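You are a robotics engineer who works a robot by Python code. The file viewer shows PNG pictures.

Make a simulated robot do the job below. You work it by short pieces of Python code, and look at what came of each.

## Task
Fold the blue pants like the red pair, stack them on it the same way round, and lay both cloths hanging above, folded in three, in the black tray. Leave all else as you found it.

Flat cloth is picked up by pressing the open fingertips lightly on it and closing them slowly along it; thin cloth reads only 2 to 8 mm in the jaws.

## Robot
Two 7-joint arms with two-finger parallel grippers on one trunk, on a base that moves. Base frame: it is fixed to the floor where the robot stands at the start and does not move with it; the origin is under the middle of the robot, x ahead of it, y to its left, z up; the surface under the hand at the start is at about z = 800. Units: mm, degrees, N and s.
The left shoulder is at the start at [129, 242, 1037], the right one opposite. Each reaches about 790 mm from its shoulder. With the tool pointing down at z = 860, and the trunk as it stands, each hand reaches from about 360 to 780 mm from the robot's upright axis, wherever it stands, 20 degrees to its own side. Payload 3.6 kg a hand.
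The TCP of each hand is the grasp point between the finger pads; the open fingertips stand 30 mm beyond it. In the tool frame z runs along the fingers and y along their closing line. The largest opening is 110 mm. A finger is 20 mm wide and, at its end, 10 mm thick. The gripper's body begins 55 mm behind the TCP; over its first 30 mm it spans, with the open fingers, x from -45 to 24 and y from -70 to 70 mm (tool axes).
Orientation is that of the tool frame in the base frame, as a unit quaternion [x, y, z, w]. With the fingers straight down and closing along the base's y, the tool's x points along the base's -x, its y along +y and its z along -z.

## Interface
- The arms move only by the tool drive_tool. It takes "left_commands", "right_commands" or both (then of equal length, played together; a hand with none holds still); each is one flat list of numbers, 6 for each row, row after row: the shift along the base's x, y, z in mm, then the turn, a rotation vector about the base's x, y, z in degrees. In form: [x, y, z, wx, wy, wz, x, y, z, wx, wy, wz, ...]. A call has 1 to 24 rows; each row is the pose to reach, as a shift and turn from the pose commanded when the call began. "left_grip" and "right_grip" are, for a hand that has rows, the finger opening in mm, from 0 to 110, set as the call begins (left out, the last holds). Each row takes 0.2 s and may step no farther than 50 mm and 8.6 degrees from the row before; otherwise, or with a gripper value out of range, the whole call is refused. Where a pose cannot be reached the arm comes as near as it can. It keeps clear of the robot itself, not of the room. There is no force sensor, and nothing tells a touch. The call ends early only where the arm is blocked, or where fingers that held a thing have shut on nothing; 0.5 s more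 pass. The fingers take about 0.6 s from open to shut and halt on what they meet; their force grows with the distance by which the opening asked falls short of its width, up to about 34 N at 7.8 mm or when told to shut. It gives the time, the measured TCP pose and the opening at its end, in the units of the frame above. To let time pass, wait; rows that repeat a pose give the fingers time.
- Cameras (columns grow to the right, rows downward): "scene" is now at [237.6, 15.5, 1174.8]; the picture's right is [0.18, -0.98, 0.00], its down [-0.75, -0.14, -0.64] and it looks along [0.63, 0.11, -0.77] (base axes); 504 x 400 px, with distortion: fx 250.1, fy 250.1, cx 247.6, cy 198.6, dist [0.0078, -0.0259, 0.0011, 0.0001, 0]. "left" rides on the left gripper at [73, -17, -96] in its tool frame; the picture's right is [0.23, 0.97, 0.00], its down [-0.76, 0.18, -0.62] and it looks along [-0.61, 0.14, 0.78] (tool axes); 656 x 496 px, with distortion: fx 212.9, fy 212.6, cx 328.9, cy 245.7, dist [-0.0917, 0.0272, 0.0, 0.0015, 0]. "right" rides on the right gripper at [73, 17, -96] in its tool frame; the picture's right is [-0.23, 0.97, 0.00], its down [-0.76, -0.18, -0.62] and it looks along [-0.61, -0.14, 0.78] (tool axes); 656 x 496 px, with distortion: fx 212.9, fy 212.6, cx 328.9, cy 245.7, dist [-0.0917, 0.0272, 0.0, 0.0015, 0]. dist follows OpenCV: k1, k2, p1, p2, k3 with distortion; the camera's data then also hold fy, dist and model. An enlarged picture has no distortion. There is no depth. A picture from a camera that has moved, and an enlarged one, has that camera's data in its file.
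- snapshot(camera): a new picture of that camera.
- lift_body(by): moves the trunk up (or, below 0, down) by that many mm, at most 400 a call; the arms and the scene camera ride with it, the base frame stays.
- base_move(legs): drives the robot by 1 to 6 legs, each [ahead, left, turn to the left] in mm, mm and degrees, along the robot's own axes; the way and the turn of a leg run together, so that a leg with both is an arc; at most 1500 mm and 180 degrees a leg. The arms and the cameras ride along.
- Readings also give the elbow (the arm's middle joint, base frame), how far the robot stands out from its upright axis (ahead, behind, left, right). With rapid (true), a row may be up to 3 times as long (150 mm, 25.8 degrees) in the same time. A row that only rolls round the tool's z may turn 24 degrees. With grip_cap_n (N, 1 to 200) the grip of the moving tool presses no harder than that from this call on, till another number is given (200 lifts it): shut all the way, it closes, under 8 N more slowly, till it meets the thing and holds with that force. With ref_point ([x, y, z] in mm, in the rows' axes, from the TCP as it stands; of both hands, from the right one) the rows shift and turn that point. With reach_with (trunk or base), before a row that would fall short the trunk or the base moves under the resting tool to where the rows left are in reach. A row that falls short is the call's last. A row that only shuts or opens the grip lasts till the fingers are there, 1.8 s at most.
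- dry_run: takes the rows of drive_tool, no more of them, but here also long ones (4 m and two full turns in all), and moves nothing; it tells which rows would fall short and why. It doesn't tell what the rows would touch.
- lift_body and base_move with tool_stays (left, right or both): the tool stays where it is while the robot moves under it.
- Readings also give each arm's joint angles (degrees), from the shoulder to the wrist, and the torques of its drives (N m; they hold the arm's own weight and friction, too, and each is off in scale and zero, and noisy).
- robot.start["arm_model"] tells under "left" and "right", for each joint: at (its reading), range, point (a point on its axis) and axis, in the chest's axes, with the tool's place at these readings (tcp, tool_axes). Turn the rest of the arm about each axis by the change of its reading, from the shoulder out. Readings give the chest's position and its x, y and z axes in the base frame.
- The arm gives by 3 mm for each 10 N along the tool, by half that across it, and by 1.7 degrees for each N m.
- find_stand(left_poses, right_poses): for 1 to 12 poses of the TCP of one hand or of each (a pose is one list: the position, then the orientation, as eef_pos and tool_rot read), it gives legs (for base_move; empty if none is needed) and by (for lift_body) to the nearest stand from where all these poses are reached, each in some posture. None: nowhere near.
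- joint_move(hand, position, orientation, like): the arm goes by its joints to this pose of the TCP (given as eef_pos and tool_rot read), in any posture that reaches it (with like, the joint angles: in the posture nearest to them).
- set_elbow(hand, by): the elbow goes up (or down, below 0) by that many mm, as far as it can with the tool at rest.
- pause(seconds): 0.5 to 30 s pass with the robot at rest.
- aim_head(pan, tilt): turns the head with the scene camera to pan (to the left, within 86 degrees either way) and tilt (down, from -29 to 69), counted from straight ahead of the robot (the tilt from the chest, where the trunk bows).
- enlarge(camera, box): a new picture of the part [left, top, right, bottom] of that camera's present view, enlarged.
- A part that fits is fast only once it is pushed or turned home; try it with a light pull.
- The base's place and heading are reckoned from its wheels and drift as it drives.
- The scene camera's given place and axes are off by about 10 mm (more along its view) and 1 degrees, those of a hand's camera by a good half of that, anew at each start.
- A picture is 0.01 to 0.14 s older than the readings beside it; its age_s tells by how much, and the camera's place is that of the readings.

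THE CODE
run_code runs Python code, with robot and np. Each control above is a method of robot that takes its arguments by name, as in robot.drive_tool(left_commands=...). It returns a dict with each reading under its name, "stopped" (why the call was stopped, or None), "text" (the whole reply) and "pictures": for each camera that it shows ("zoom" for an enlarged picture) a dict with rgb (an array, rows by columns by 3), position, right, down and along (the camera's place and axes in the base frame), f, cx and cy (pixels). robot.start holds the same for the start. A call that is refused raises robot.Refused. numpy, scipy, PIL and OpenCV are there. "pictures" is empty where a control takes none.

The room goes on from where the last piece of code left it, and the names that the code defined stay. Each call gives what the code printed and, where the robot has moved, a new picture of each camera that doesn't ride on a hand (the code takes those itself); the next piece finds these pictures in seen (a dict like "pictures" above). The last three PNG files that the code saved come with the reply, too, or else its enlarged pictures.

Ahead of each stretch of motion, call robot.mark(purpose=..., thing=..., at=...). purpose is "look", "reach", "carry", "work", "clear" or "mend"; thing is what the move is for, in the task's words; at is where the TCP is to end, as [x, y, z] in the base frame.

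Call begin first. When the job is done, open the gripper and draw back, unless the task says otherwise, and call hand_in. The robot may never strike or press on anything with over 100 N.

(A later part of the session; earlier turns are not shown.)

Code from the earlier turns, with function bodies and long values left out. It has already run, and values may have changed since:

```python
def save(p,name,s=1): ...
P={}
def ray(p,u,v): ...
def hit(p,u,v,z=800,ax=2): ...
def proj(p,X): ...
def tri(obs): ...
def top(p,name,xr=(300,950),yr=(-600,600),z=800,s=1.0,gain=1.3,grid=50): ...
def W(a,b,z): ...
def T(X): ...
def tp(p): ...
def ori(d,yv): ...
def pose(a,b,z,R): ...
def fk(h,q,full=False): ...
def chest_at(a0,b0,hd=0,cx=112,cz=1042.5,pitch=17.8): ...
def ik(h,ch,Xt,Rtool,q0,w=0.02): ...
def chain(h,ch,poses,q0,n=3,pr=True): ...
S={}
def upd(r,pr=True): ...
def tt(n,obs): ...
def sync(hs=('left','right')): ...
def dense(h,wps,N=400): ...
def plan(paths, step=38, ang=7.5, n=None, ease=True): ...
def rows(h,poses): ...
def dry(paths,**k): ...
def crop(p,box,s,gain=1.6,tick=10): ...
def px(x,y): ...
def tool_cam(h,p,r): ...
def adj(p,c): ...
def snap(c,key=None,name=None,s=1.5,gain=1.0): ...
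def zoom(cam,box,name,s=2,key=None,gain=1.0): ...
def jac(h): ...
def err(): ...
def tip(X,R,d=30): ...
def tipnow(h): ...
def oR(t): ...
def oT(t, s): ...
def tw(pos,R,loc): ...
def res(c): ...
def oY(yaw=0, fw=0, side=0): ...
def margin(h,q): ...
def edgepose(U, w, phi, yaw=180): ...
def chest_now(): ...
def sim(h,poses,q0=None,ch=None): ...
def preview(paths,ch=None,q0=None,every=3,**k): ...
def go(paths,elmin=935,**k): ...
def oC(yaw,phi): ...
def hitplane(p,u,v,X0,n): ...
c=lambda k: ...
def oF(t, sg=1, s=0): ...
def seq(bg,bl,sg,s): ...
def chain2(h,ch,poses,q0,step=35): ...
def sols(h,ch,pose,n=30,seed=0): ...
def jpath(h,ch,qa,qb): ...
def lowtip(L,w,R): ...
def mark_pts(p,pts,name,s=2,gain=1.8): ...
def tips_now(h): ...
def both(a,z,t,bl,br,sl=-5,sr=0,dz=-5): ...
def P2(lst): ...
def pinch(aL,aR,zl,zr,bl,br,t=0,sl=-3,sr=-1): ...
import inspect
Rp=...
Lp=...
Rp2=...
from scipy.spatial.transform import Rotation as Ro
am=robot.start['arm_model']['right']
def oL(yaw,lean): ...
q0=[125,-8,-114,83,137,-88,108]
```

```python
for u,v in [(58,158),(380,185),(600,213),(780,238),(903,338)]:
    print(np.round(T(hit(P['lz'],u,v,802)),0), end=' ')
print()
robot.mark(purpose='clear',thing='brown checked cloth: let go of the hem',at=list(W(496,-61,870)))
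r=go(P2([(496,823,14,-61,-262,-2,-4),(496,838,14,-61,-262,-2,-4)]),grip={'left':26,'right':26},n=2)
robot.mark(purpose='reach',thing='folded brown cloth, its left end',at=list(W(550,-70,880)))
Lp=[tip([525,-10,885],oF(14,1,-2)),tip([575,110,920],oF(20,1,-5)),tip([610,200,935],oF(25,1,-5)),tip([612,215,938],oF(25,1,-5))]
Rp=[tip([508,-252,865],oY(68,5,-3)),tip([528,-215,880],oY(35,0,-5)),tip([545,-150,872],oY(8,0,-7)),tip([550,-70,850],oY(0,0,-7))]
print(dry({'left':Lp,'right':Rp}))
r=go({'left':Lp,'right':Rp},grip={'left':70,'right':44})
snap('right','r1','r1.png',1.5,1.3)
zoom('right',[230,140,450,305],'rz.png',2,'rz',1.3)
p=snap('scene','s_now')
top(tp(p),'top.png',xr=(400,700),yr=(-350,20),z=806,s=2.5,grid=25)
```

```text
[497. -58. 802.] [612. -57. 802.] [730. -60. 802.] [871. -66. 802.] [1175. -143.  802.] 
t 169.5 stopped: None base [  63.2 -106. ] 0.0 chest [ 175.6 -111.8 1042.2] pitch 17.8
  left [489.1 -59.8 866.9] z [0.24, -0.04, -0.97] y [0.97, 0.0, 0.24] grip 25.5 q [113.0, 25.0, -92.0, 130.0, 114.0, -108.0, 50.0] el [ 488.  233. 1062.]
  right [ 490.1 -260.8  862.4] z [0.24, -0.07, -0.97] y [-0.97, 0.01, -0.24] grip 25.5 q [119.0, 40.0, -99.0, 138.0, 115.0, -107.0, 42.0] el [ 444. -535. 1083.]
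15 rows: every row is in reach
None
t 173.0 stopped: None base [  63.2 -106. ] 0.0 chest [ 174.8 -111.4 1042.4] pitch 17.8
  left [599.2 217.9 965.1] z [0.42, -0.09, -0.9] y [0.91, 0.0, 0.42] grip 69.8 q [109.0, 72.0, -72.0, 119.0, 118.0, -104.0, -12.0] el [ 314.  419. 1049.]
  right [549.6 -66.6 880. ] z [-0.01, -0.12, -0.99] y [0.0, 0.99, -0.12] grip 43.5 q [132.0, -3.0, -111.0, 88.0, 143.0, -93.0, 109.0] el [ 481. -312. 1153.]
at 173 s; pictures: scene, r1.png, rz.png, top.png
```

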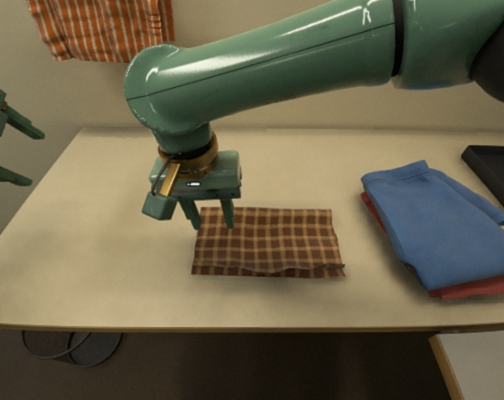

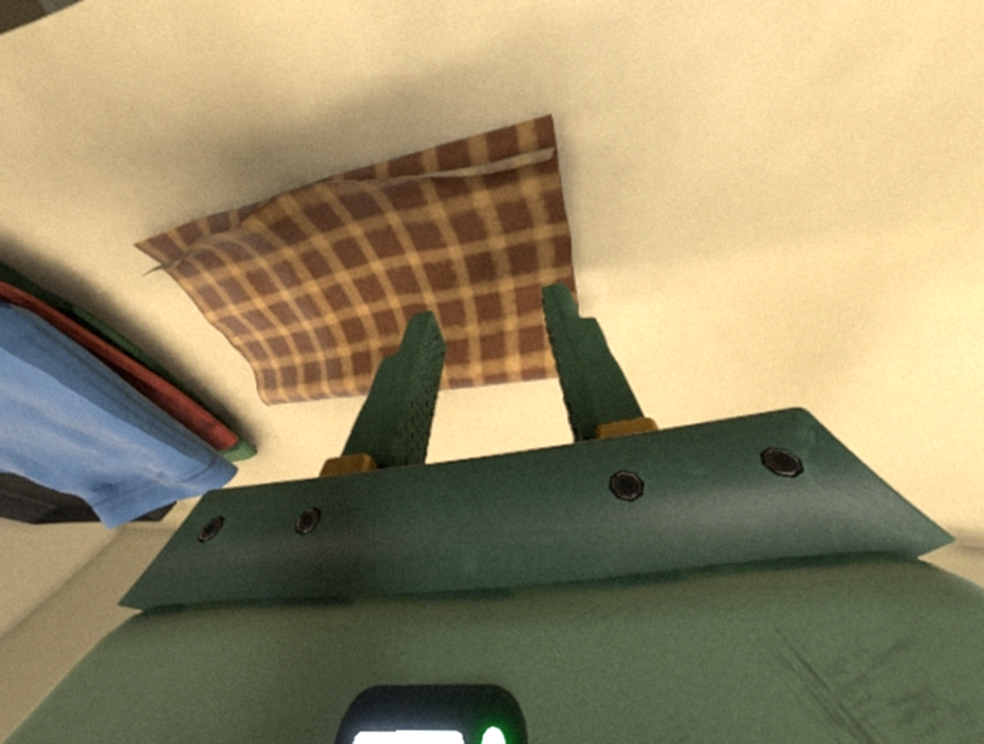

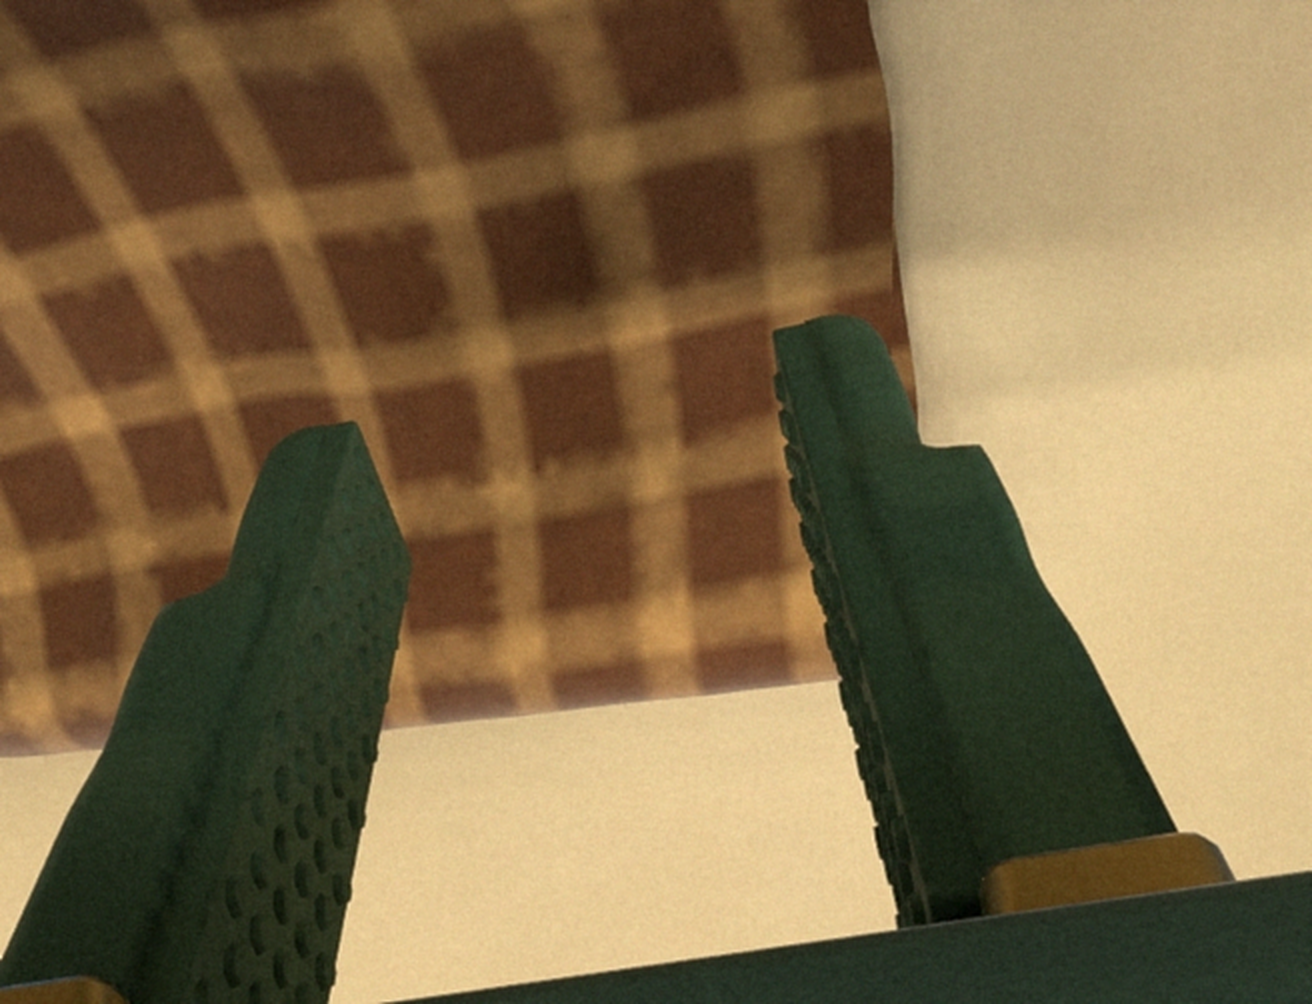

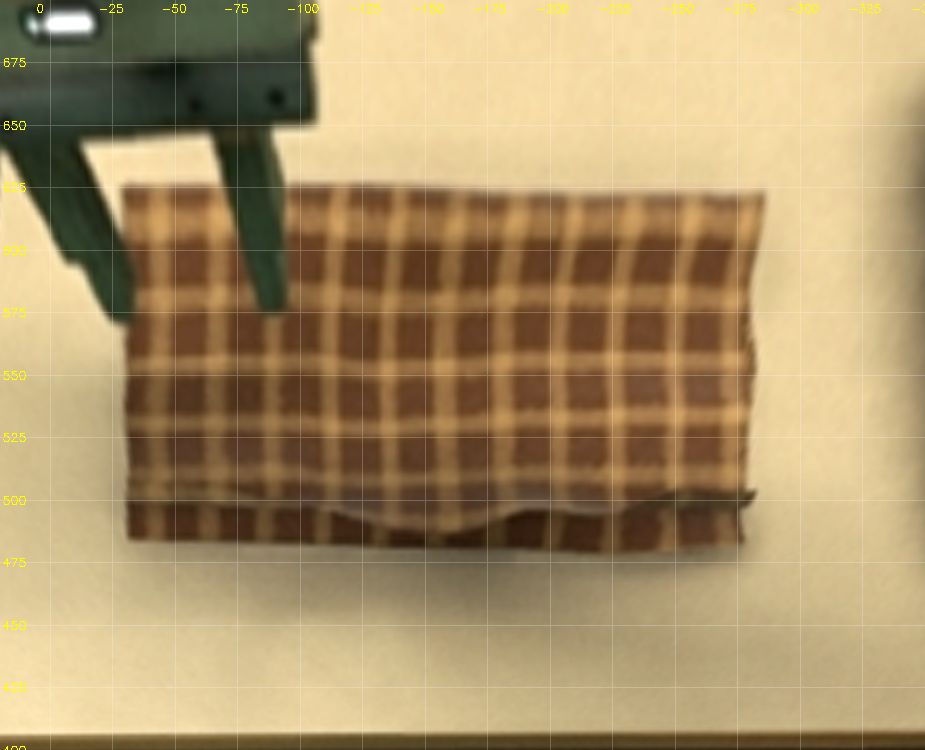

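```python
print(P['rz']['rgb'].shape)
for u,v in [(868,2),(893,200),(915,400)]:
    print(np.round(T(hit(P['rz'],u/2,v/2,797)),1), np.round(T(hit(P['rz'],u/2,v/2,803)),1))
print(np.round(T(hit(P['r1'],552/1.5,115/1.5,798)),1),np.round(T(hit(P['r1'],135/1.5,244/1.5,800)),1))
for u,v in [(58,158),(380,185),(600,213),(780,238),(903,338)]:
    print(np.round(T(hit(P['lz'],u/2,v/2,802)),0), end=' ')
# finger corner check
for u,v in [(775,329),(355,422)]:
    print(np.round(T(hit(P['rz'],u/2,v/2,850+(-2.7 if u>500 else 2.7))),1))
```

```text
(502, 656, 3)
[523.3 -34.1 797. ] [522.  -34.4 803. ]
[548.1 -32.9 797. ] [545.9 -33.2 803. ]
[578.7 -31.9 797. ] [575.3 -32.2 803. ]
[486.6 -35.6 798. ] [ 486.7 -292.4  800. ]
[485. -37. 802.] [529. -35. 802.] [565. -34. 802.] [599. -34. 802.] [637. -48. 802.] [540.3 -47.8 847.3]
[540.6 -92.6 852.7]
at 173 s; pictures: none, as the robot has not moved
```

```python
R0=oY(0,0,-6)
robot.mark(purpose='reach',thing='folded brown cloth, its left end',at=list(W(548,-45,824)))
r=go({'right':[tip([548,-49,815],R0),tip([548,-48,798],R0)]},grip={'right':40},step=25)
err()
zoom('right',[260,150,430,280],'rz.png',2,'rz',1.3)
snap('left','l1','l1.png',1.5,1.3)
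```

```text
t 174.1 stopped: None base [  63.2 -106. ] 0.0 chest [ 174.7 -111.2 1042.5] pitch 17.8
  left [599.1 217.9 965.2] z [0.42, -0.09, -0.9] y [0.91, 0.0, 0.42] grip 69.8 q [109.0, 72.0, -72.0, 119.0, 118.0, -104.0, -12.0] el [ 314.  419. 1049.]
  right [547.1 -45.  828.6] z [-0.0, -0.1, -0.99] y [0.0, 0.99, -0.1] grip 39.5 q [125.0, -7.0, -114.0, 85.0, 136.0, -87.0, 109.0] el [ 489. -291. 1119.]
left meas-cmd [-0.3  0.3  0.1] tq [8.93, -0.72, 6.51, -1.5, -0.27, 0.12, -0.03] Jz [0.41, -0.0, 0.36, -0.04, -0.05, 0.03, -0.0]
right meas-cmd [-0.9 -0.2  0.8] tq [13.01, 1.93, 6.11, -2.12, -0.28, -0.09, -0.11] Jz [0.35, 0.09, 0.25, -0.1, -0.0, -0.02, 0.0]
at 174 s; pictures: scene, rz.png, l1.png
```

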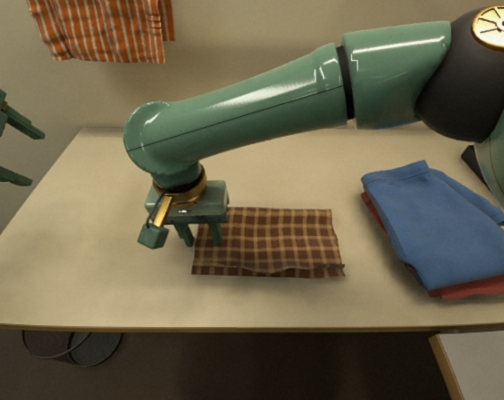

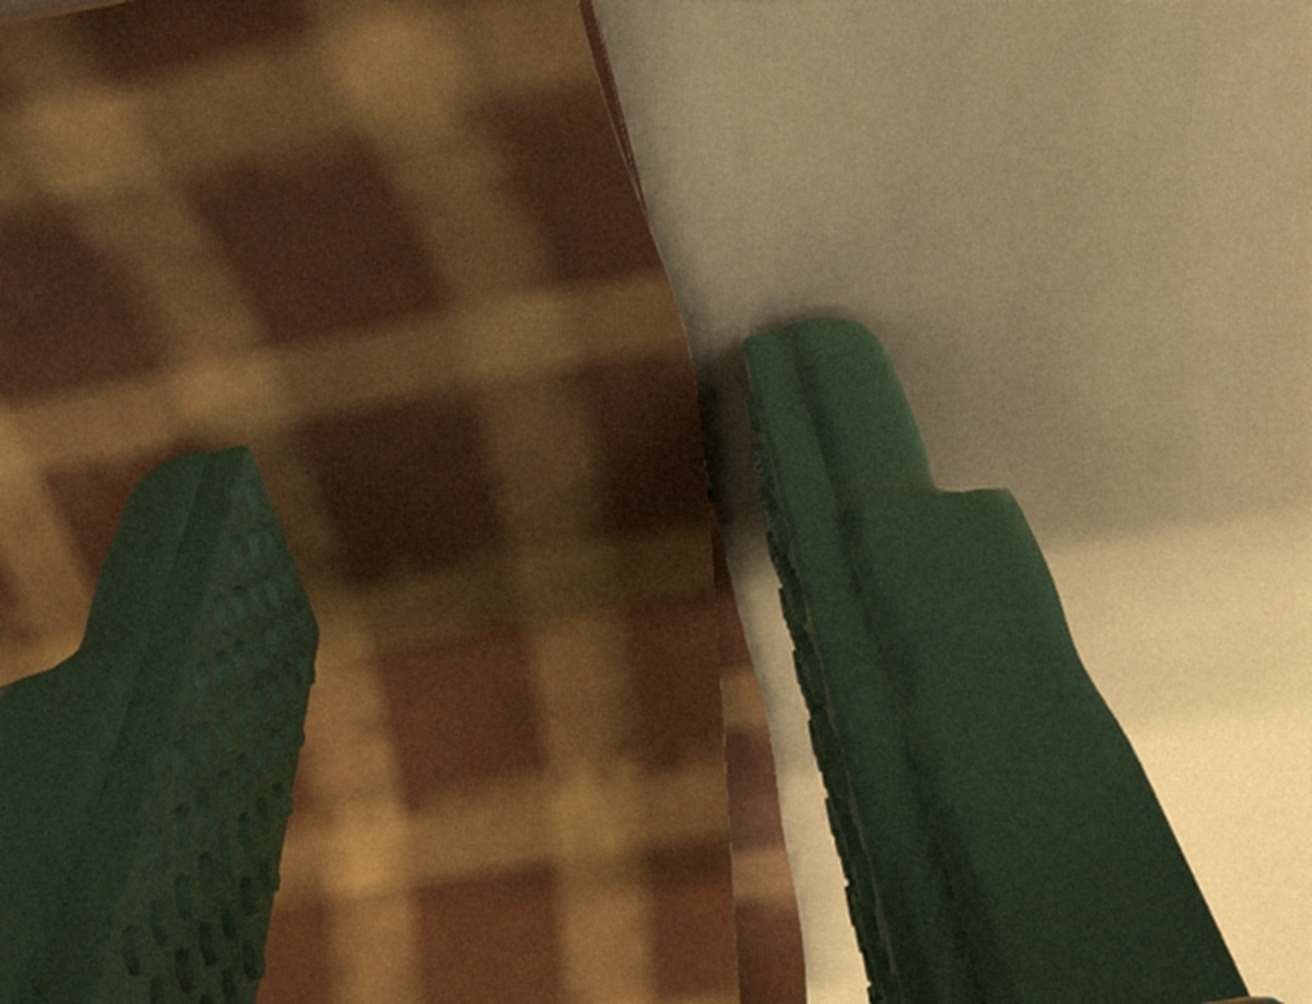

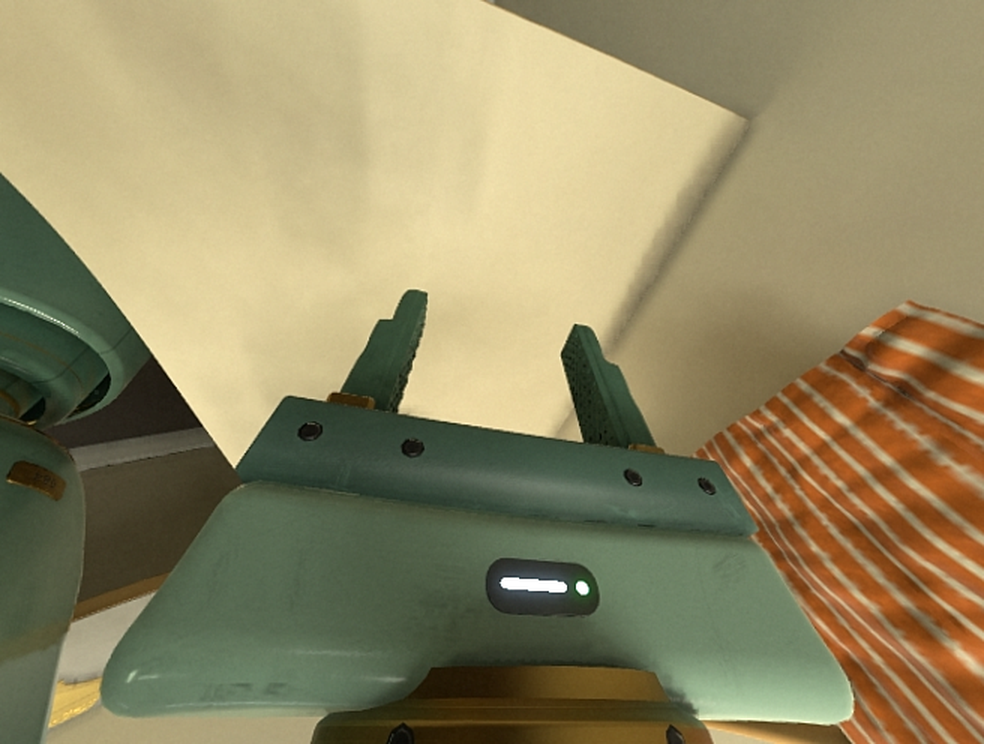

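```python
r=go({'right':[tip([548,-48,792.5],R0)]})
err()
zoom('right',[260,150,430,280],'rz.png',2,'rz',1.3)
```

```text
t 174.8 stopped: None base [  63.2 -106. ] 0.0 chest [ 174.1 -111.7 1042.6] pitch 17.7
  left [598.8 217.5 964.9] z [0.42, -0.09, -0.9] y [0.91, 0.0, 0.42] grip 69.8 q [109.0, 72.0, -72.0, 119.0, 118.0, -104.0, -12.0] el [ 314.  419. 1048.]
  right [547.2 -45.1 828.2] z [-0.0, -0.09, -1.0] y [0.0, 1.0, -0.09] grip 39.0 q [125.0, -6.0, -113.0, 85.0, 136.0, -87.0, 109.0] el [ 490. -293. 1117.]
left meas-cmd [-0.6 -0.1 -0.2] tq [9.48, -1.15, 6.63, -1.74, -0.16, 0.07, 0.0] Jz [0.41, -0.0, 0.36, -0.04, -0.05, 0.03, -0.0]
right meas-cmd [-0.8 -0.3  5.9] tq [9.82, 0.16, 4.07, -1.49, -0.39, 0.28, -0.08] Jz [0.35, 0.09, 0.25, -0.1, -0.0, -0.01, 0.0]
at 175 s; pictures: scene, rz.png
```

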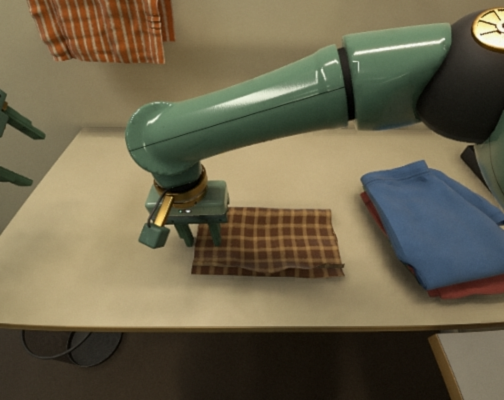

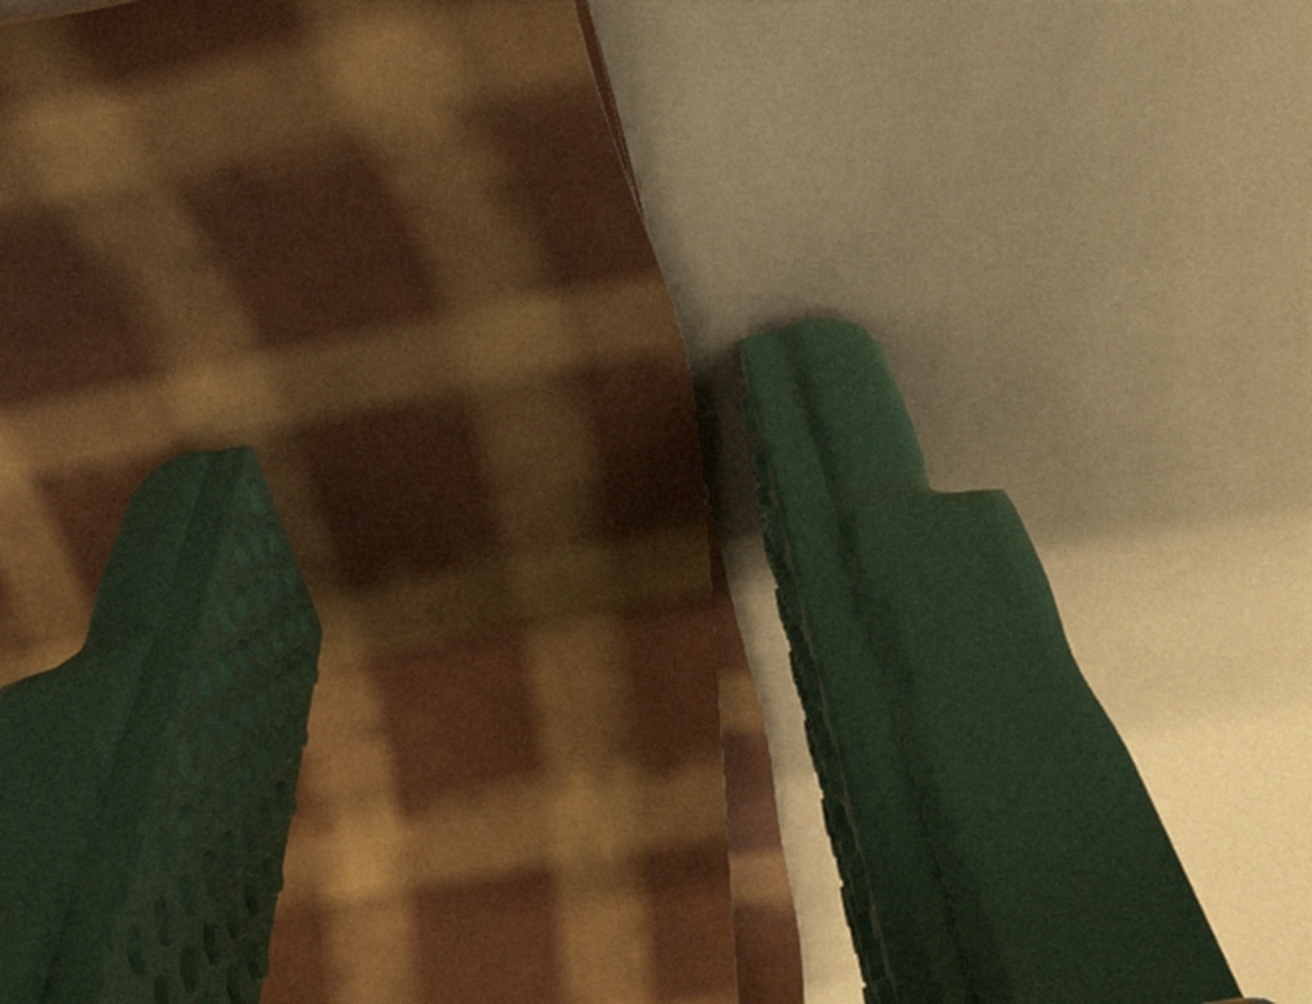

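```python
R1=oY(0,0,-3)
r=go({'right':[tip([548,-48,794.5],R1)]})
err()
r=go({'right':[tip([548,-56,794.5],R1),tip([548,-64,794.5],R1)]},n=2,grip={'right':0},extra={'grip_cap_n':30},hold=2)
err()
zoom('right',[260,150,430,280],'rz.png',2,'rz',1.3)
zoom('scene',[170,190,360,300],'sz.png',2,'sz',1.3)
```

```text
t 175.4 stopped: None base [  63.2 -106. ] 0.0 chest [ 174.6 -111.4 1042.3] pitch 17.8
  left [599.1 217.9 964.9] z [0.42, -0.09, -0.9] y [0.91, 0.0, 0.42] grip 69.8 q [109.0, 72.0, -72.0, 119.0, 118.0, -104.0, -12.0] el [ 314.  419. 1048.]
  right [547.2 -46.7 827.1] z [-0.01, -0.05, -1.0] y [0.0, 1.0, -0.05] grip 39.2 q [125.0, -4.0, -113.0, 87.0, 134.0, -84.0, 109.0] el [ 493. -304. 1115.]
left meas-cmd [-0.3  0.3 -0.2] tq [9.79, -0.77, 6.49, -1.44, -0.23, 0.1, 0.0] Jz [0.41, -0.0, 0.36, -0.04, -0.05, 0.03, -0.0]
right meas-cmd [-0.8 -0.2  2.6] tq [12.59, -0.39, 5.89, -2.78, -0.03, 0.31, -0.02] Jz [0.35, 0.09, 0.27, -0.1, 0.0, -0.01, 0.0]
t 176.4 stopped: None base [  63.2 -106. ] 0.0 chest [ 174.6 -111.3 1042.4] pitch 17.8
  left [599.1 218.  964.8] z [0.42, -0.08, -0.9] y [0.9, 0.0, 0.43] grip 69.8 q [109.0, 72.0, -72.0, 119.0, 118.0, -104.0, -12.0] el [ 314.  419. 1048.]
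  right [547.7 -62.5 827.5] z [-0.0, -0.05, -1.0] y [0.01, 1.0, -0.05] grip 2.8 q [125.0, -1.0, -113.0, 91.0, 132.0, -83.0, 109.0] el [ 493. -320. 1119.]
left meas-cmd [-0.3  0.4 -0.3] tq [9.7, -1.18, 6.56, -1.44, -0.22, 0.11, 0.01] Jz [0.41, -0.0, 0.36, -0.04, -0.05, 0.03, -0.0]
right meas-cmd [-0.3 -0.   3. ] tq [11.89, -0.11, 5.03, -1.57, 0.08, 0.06, -0.05] Jz [0.35, 0.09, 0.27, -0.09, -0.0, -0.01, 0.0]
at 176 s; pictures: scene, rz.png, sz.png
```

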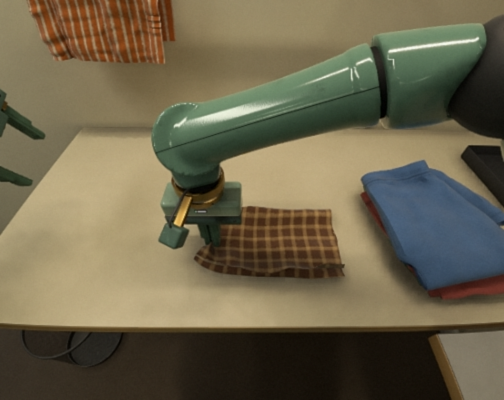

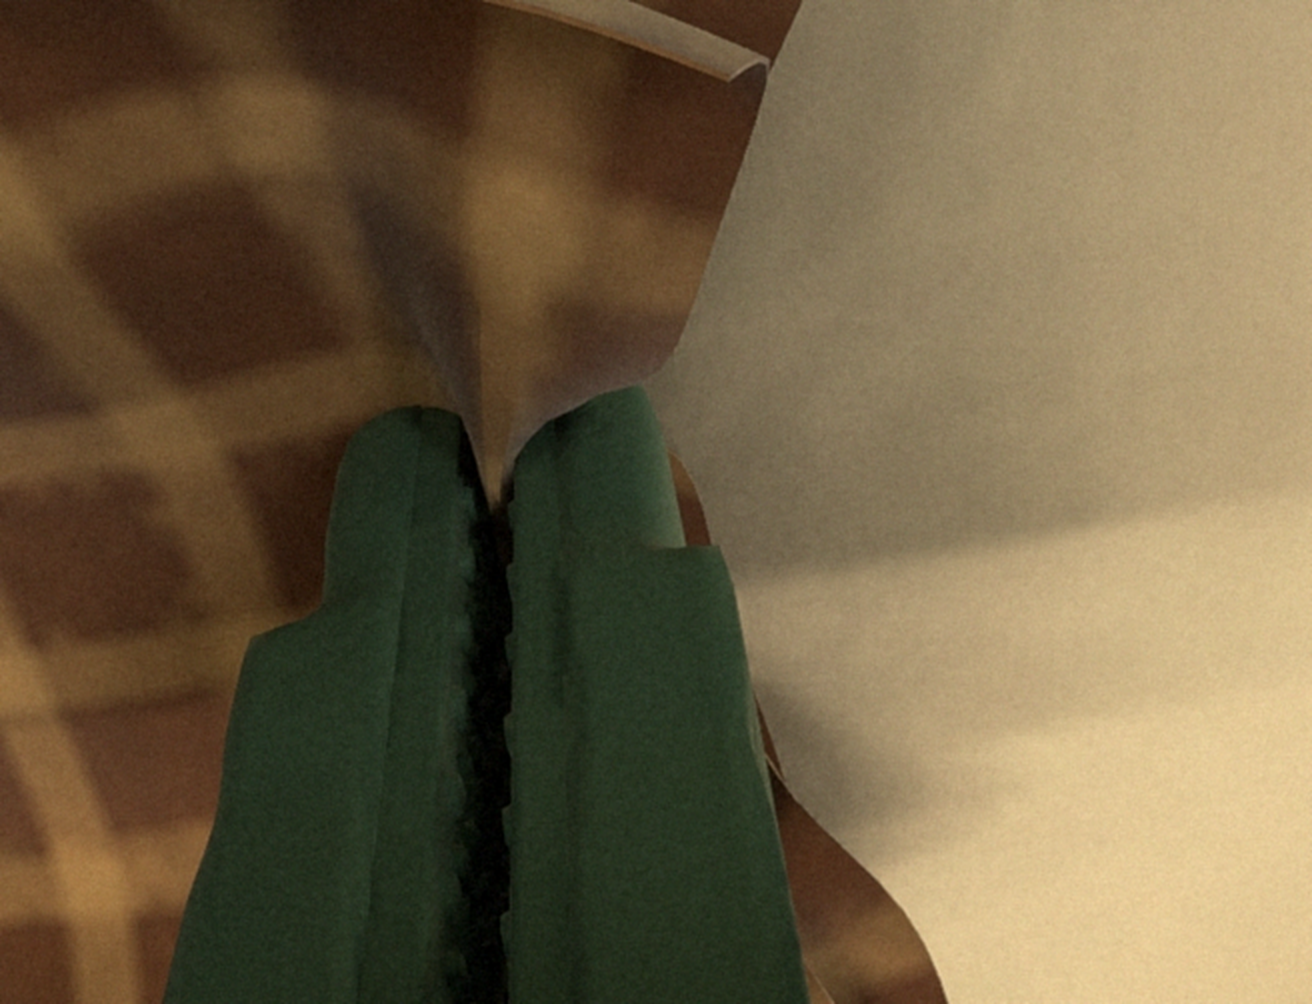

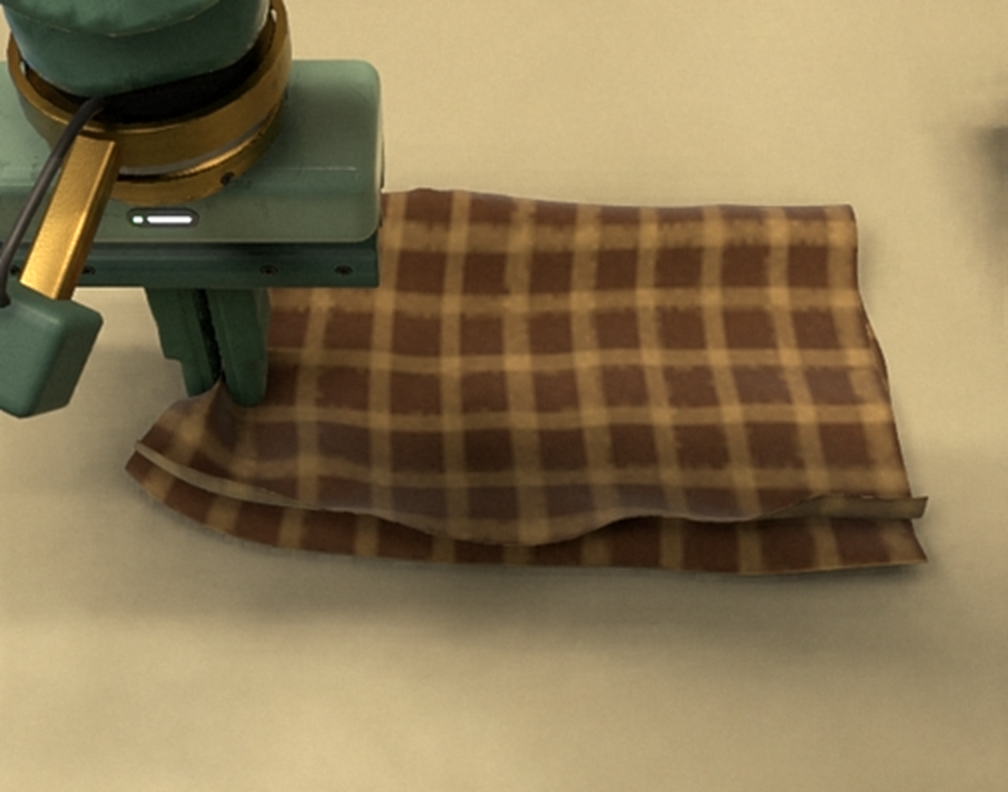

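```python
robot.mark(purpose='carry',thing='folded brown cloth to the black tray',at=list(W(703,-715,850)))
pth={'right':[tip([548,-66,830],oL(0,4)),tip([549,-80,885],oL(0,8))]}
r=go(pth,step=25)
zoom('scene',[170,150,380,300],'sz.png',2,'sz',1.3)
snap('right','r1','r1.png',1.5,1.3)
```

```text
t 178.4 stopped: None base [  63.2 -106. ] 0.0 chest [ 174.9 -111.2 1042.5] pitch 17.8
  left [599.5 218.  964.7] z [0.42, -0.08, -0.9] y [0.9, 0.0, 0.43] grip 69.8 q [109.0, 72.0, -72.0, 119.0, 118.0, -104.0, -12.0] el [ 314.  419. 1048.]
  right [548.7 -76.2 914.5] z [-0.0, -0.14, -0.99] y [0.0, 0.99, -0.14] grip 2.8 q [136.0, -1.0, -110.0, 88.0, 148.0, -96.0, 110.0] el [ 473. -320. 1175.]
at 178 s; pictures: scene, sz.png, r1.png
```

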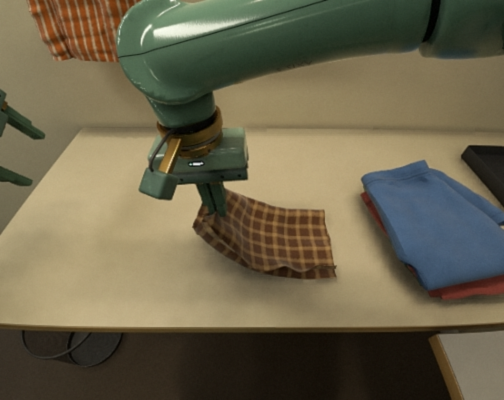

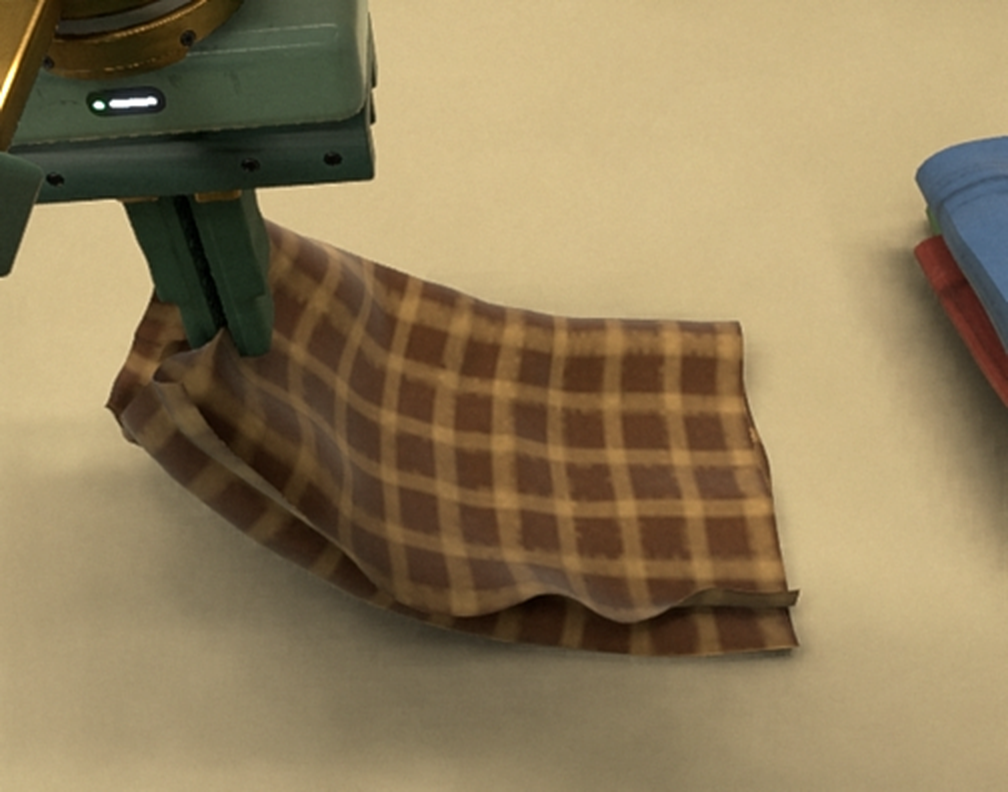

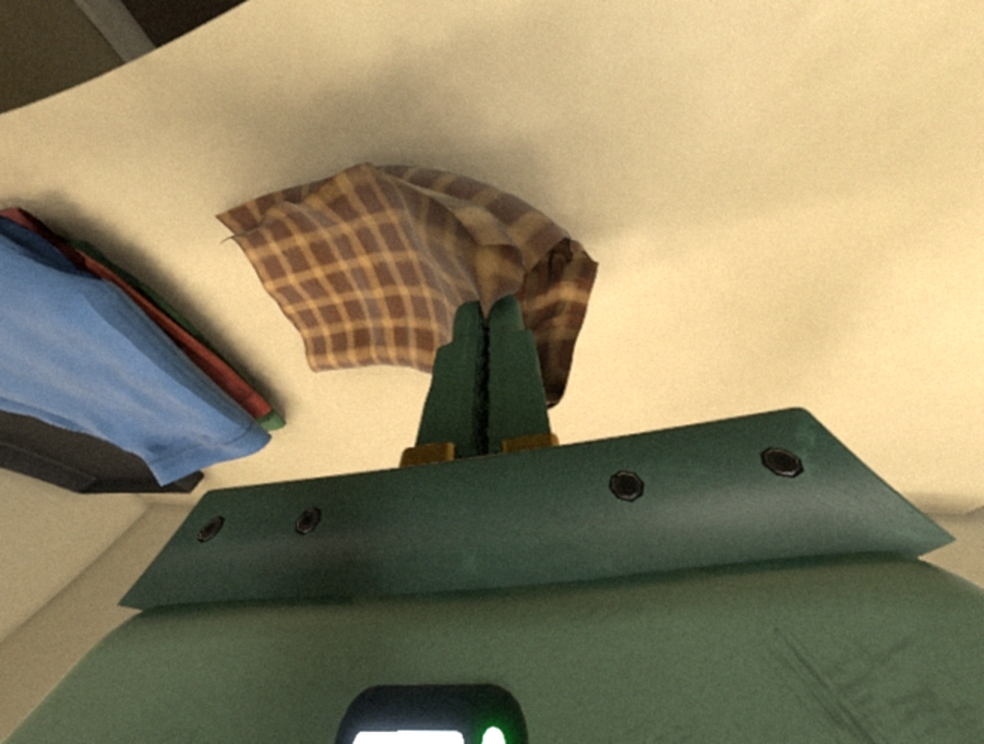

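```python
zoom('right',[280,110,420,290],'rz.png',2,'rz',1.4)
zoom('scene',[182,185,262,265],'sz.png',2,'sz',1.5)
```

```text
at 178 s; pictures: rz.png, sz.png
```

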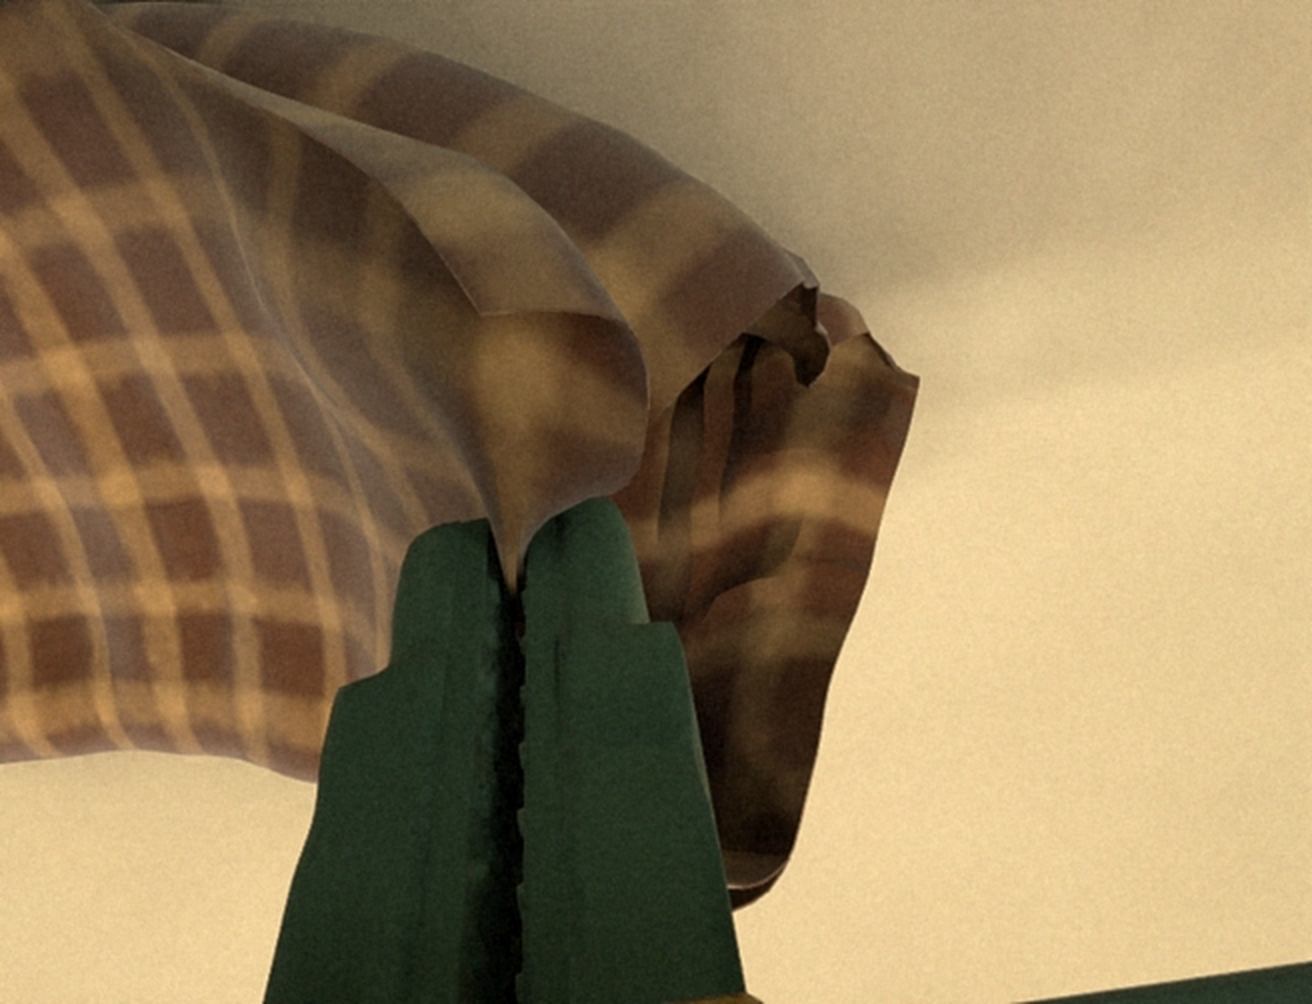

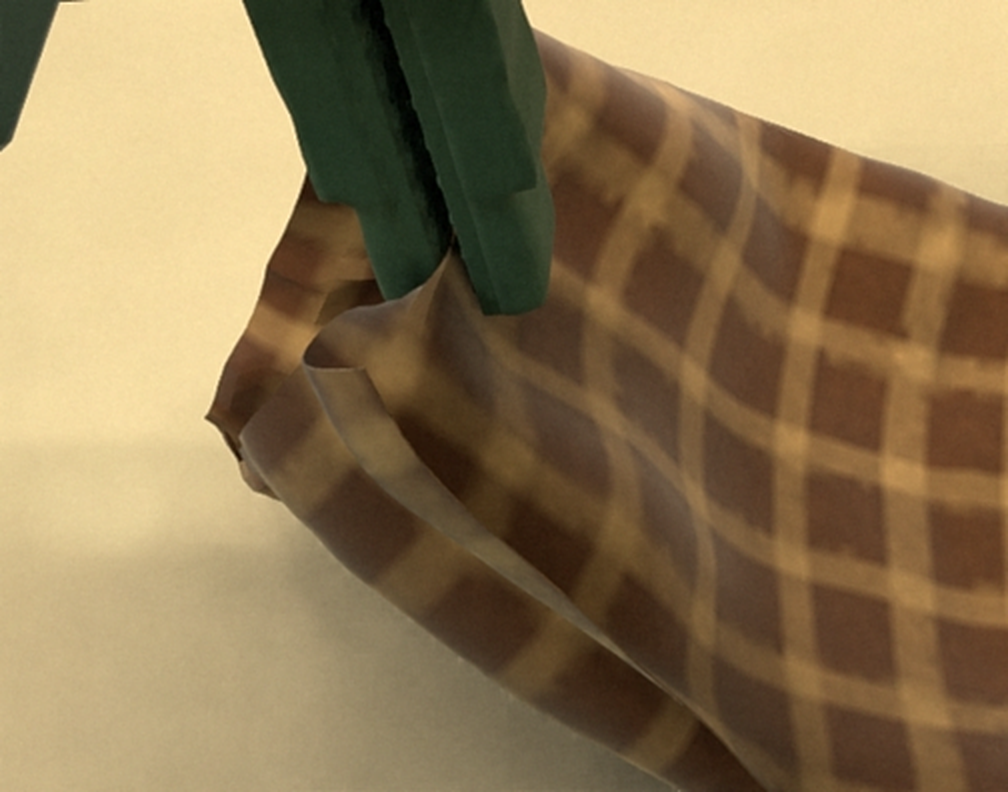

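```python
robot.mark(purpose='mend',thing='folded brown cloth: lay the end back, bottom layer was not caught',at=list(W(548,-55,835)))
r=go({'right':[tip([548,-58,835],oL(0,6)),tip([548,-54,803],oL(0,4))]},step=25)
r=go({'right':[tip([548,-42,806],oL(0,2)),tip([548,-42,822],oL(0,0))]},n=2,grip={'right':46})
zoom('right',[240,100,440,290],'rz.png',2,'rz',1.4)
zoom('scene',[170,190,360,300],'sz.png',2,'sz',1.3)
```

```text
t 179.9 stopped: None base [  63.2 -106. ] 0.0 chest [ 174.8 -111.1 1042.6] pitch 17.8
  left [599.5 218.  964.8] z [0.42, -0.09, -0.9] y [0.91, 0.0, 0.42] grip 69.8 q [109.0, 72.0, -72.0, 119.0, 118.0, -104.0, -12.0] el [ 314.  419. 1048.]
  right [547.7 -52.5 833. ] z [-0.0, -0.07, -1.0] y [0.0, 1.0, -0.07] grip 2.8 q [126.0, -4.0, -113.0, 88.0, 135.0, -86.0, 109.0] el [ 491. -305. 1121.]
t 180.7 stopped: None base [  63.2 -106. ] 0.0 chest [ 174.9 -111.2 1042.5] pitch 17.8
  left [599.5 218.1 964.6] z [0.42, -0.08, -0.9] y [0.9, 0.0, 0.43] grip 69.8 q [109.0, 72.0, -72.0, 119.0, 118.0, -104.0, -12.0] el [ 314.  419. 1048.]
  right [547.6 -42.4 851.7] z [-0.0, -0.0, -1.0] y [0.01, 1.0, -0.0] grip 46.0 q [126.0, -2.0, -110.0, 88.0, 135.0, -84.0, 108.0] el [ 490. -313. 1127.]
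at 181 s; pictures: scene, rz.png, sz.png
```

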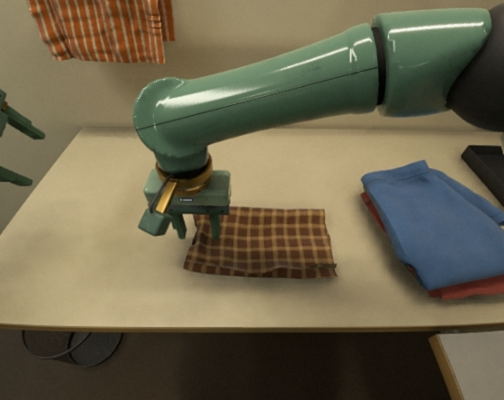

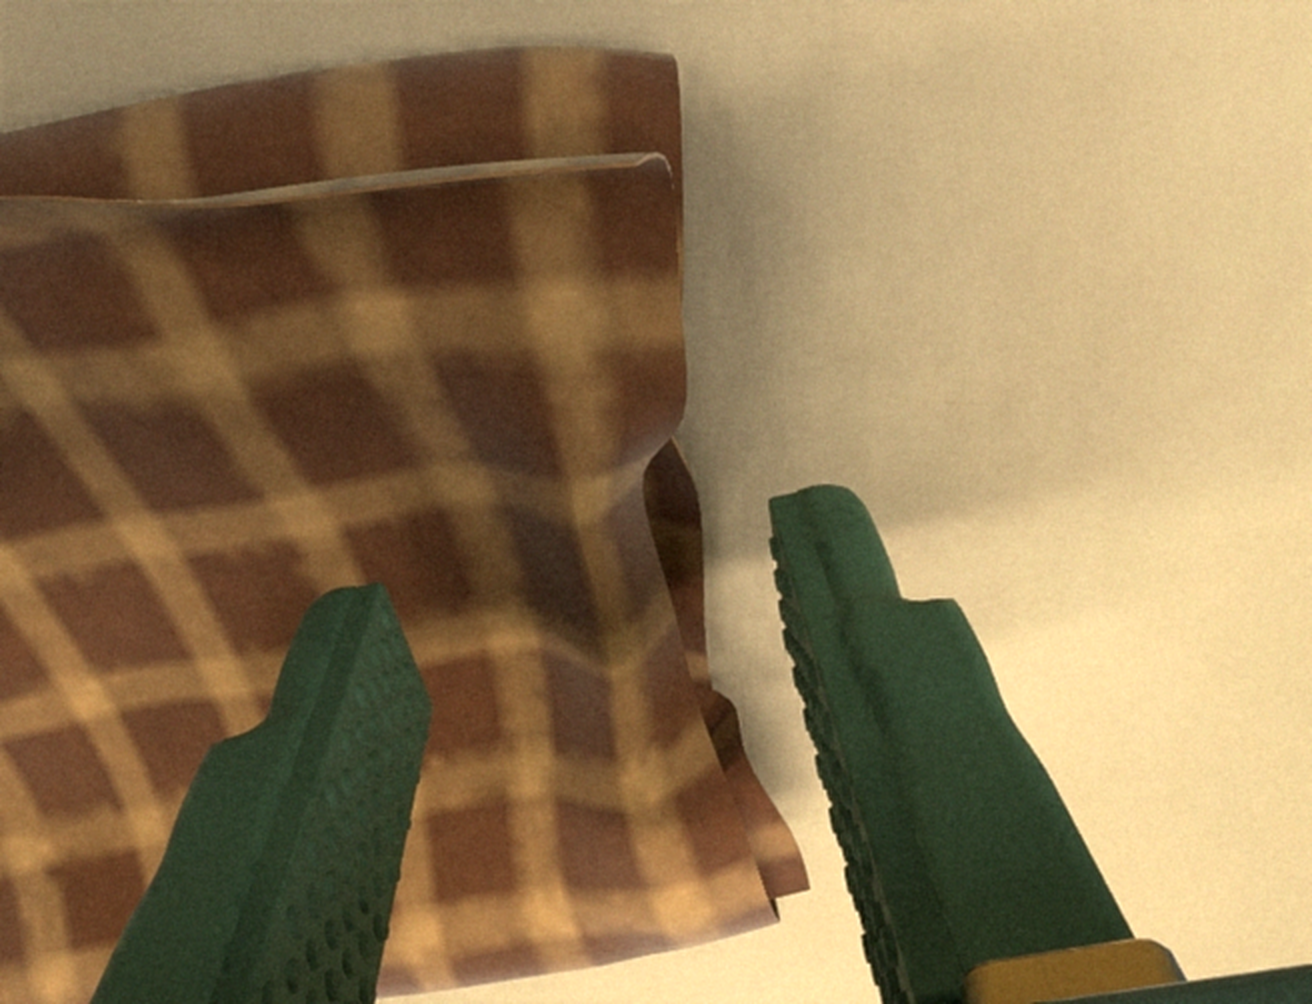

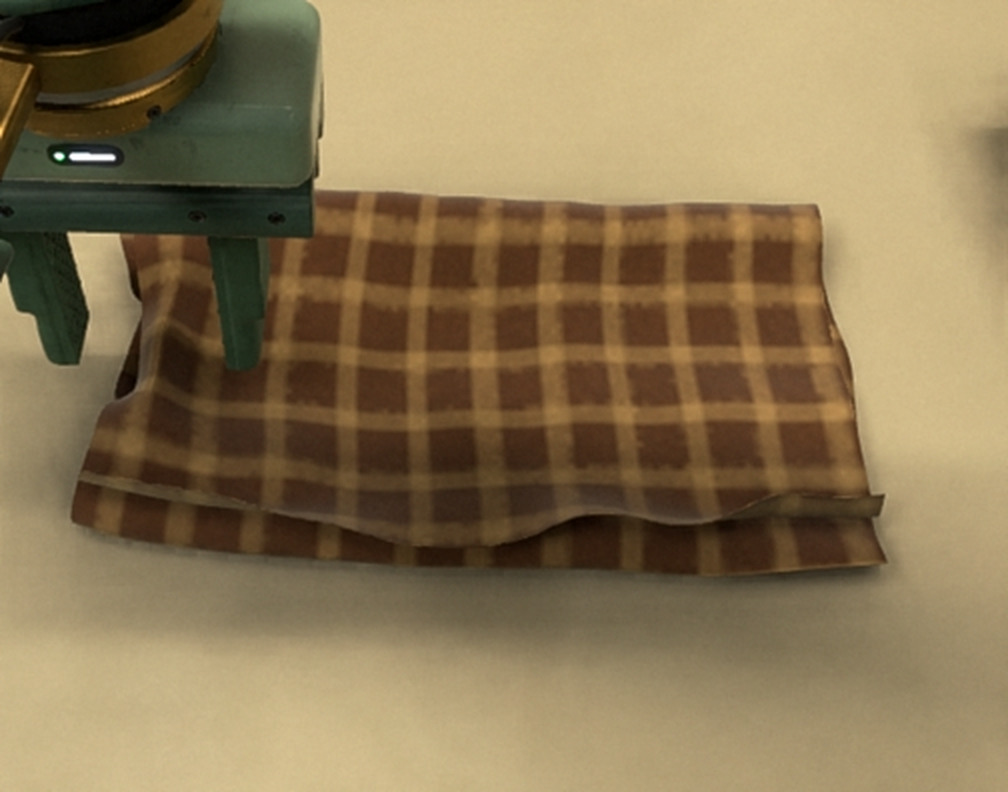

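```python
for u,v in [(683,200),(698,490),(706,660),(740,720)]:
    print(np.round(T(hit(P['rz'],u/2,v/2,797)),1), np.round(T(hit(P['rz'],u/2,v/2,808)),1))
robot.mark(purpose='mend',thing='folded brown cloth: grip its left end through all three layers',at=list(W(552,-62,826)))
R1=oY(0,0,0)
r=go({'right':[tip([552,-61,820],R1),tip([552,-62,806],R1),tip([552,-62,795.5],R1)]},step=15)
err()
zoom('right',[240,130,440,290],'rz.png',2,'rz',1.4)
```

```text
[510.3 -22.1 797. ] [508.2 -22.4 808. ]
[546.3 -26.4 797. ] [541.4 -26.4 808. ]
[574.1 -29.9 797. ] [567.  -29.6 808. ]
[586.6 -26.4 797. ] [578.6 -26.4 808. ]
t 181.8 stopped: None base [  63.2 -106. ] 0.0 chest [ 174.  -111.4 1042.6] pitch 17.8
  left [598.9 217.9 965.2] z [0.42, -0.08, -0.9] y [0.9, 0.0, 0.43] grip 69.8 q [109.0, 72.0, -72.0, 119.0, 118.0, -104.0, -12.0] el [ 314.  419. 1049.]
  right [552.5 -62.6 827.7] z [-0.0, -0.0, -1.0] y [0.01, 1.0, -0.0] grip 46.2 q [124.0, 1.0, -112.0, 91.0, 131.0, -82.0, 107.0] el [ 496. -329. 1113.]
left meas-cmd [-0.5  0.3  0.1] tq [8.94, -1.31, 6.26, -1.57, -0.3, 0.17, -0.03] Jz [0.41, -0.0, 0.36, -0.04, -0.05, 0.03, -0.0]
right meas-cmd [ 0.5 -0.6  2.2] tq [11.51, -0.17, 5.23, -1.96, -0.07, -0.14, -0.07] Jz [0.36, 0.08, 0.28, -0.09, 0.0, 0.0, 0.0]
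at 182 s; pictures: scene, rz.png
```

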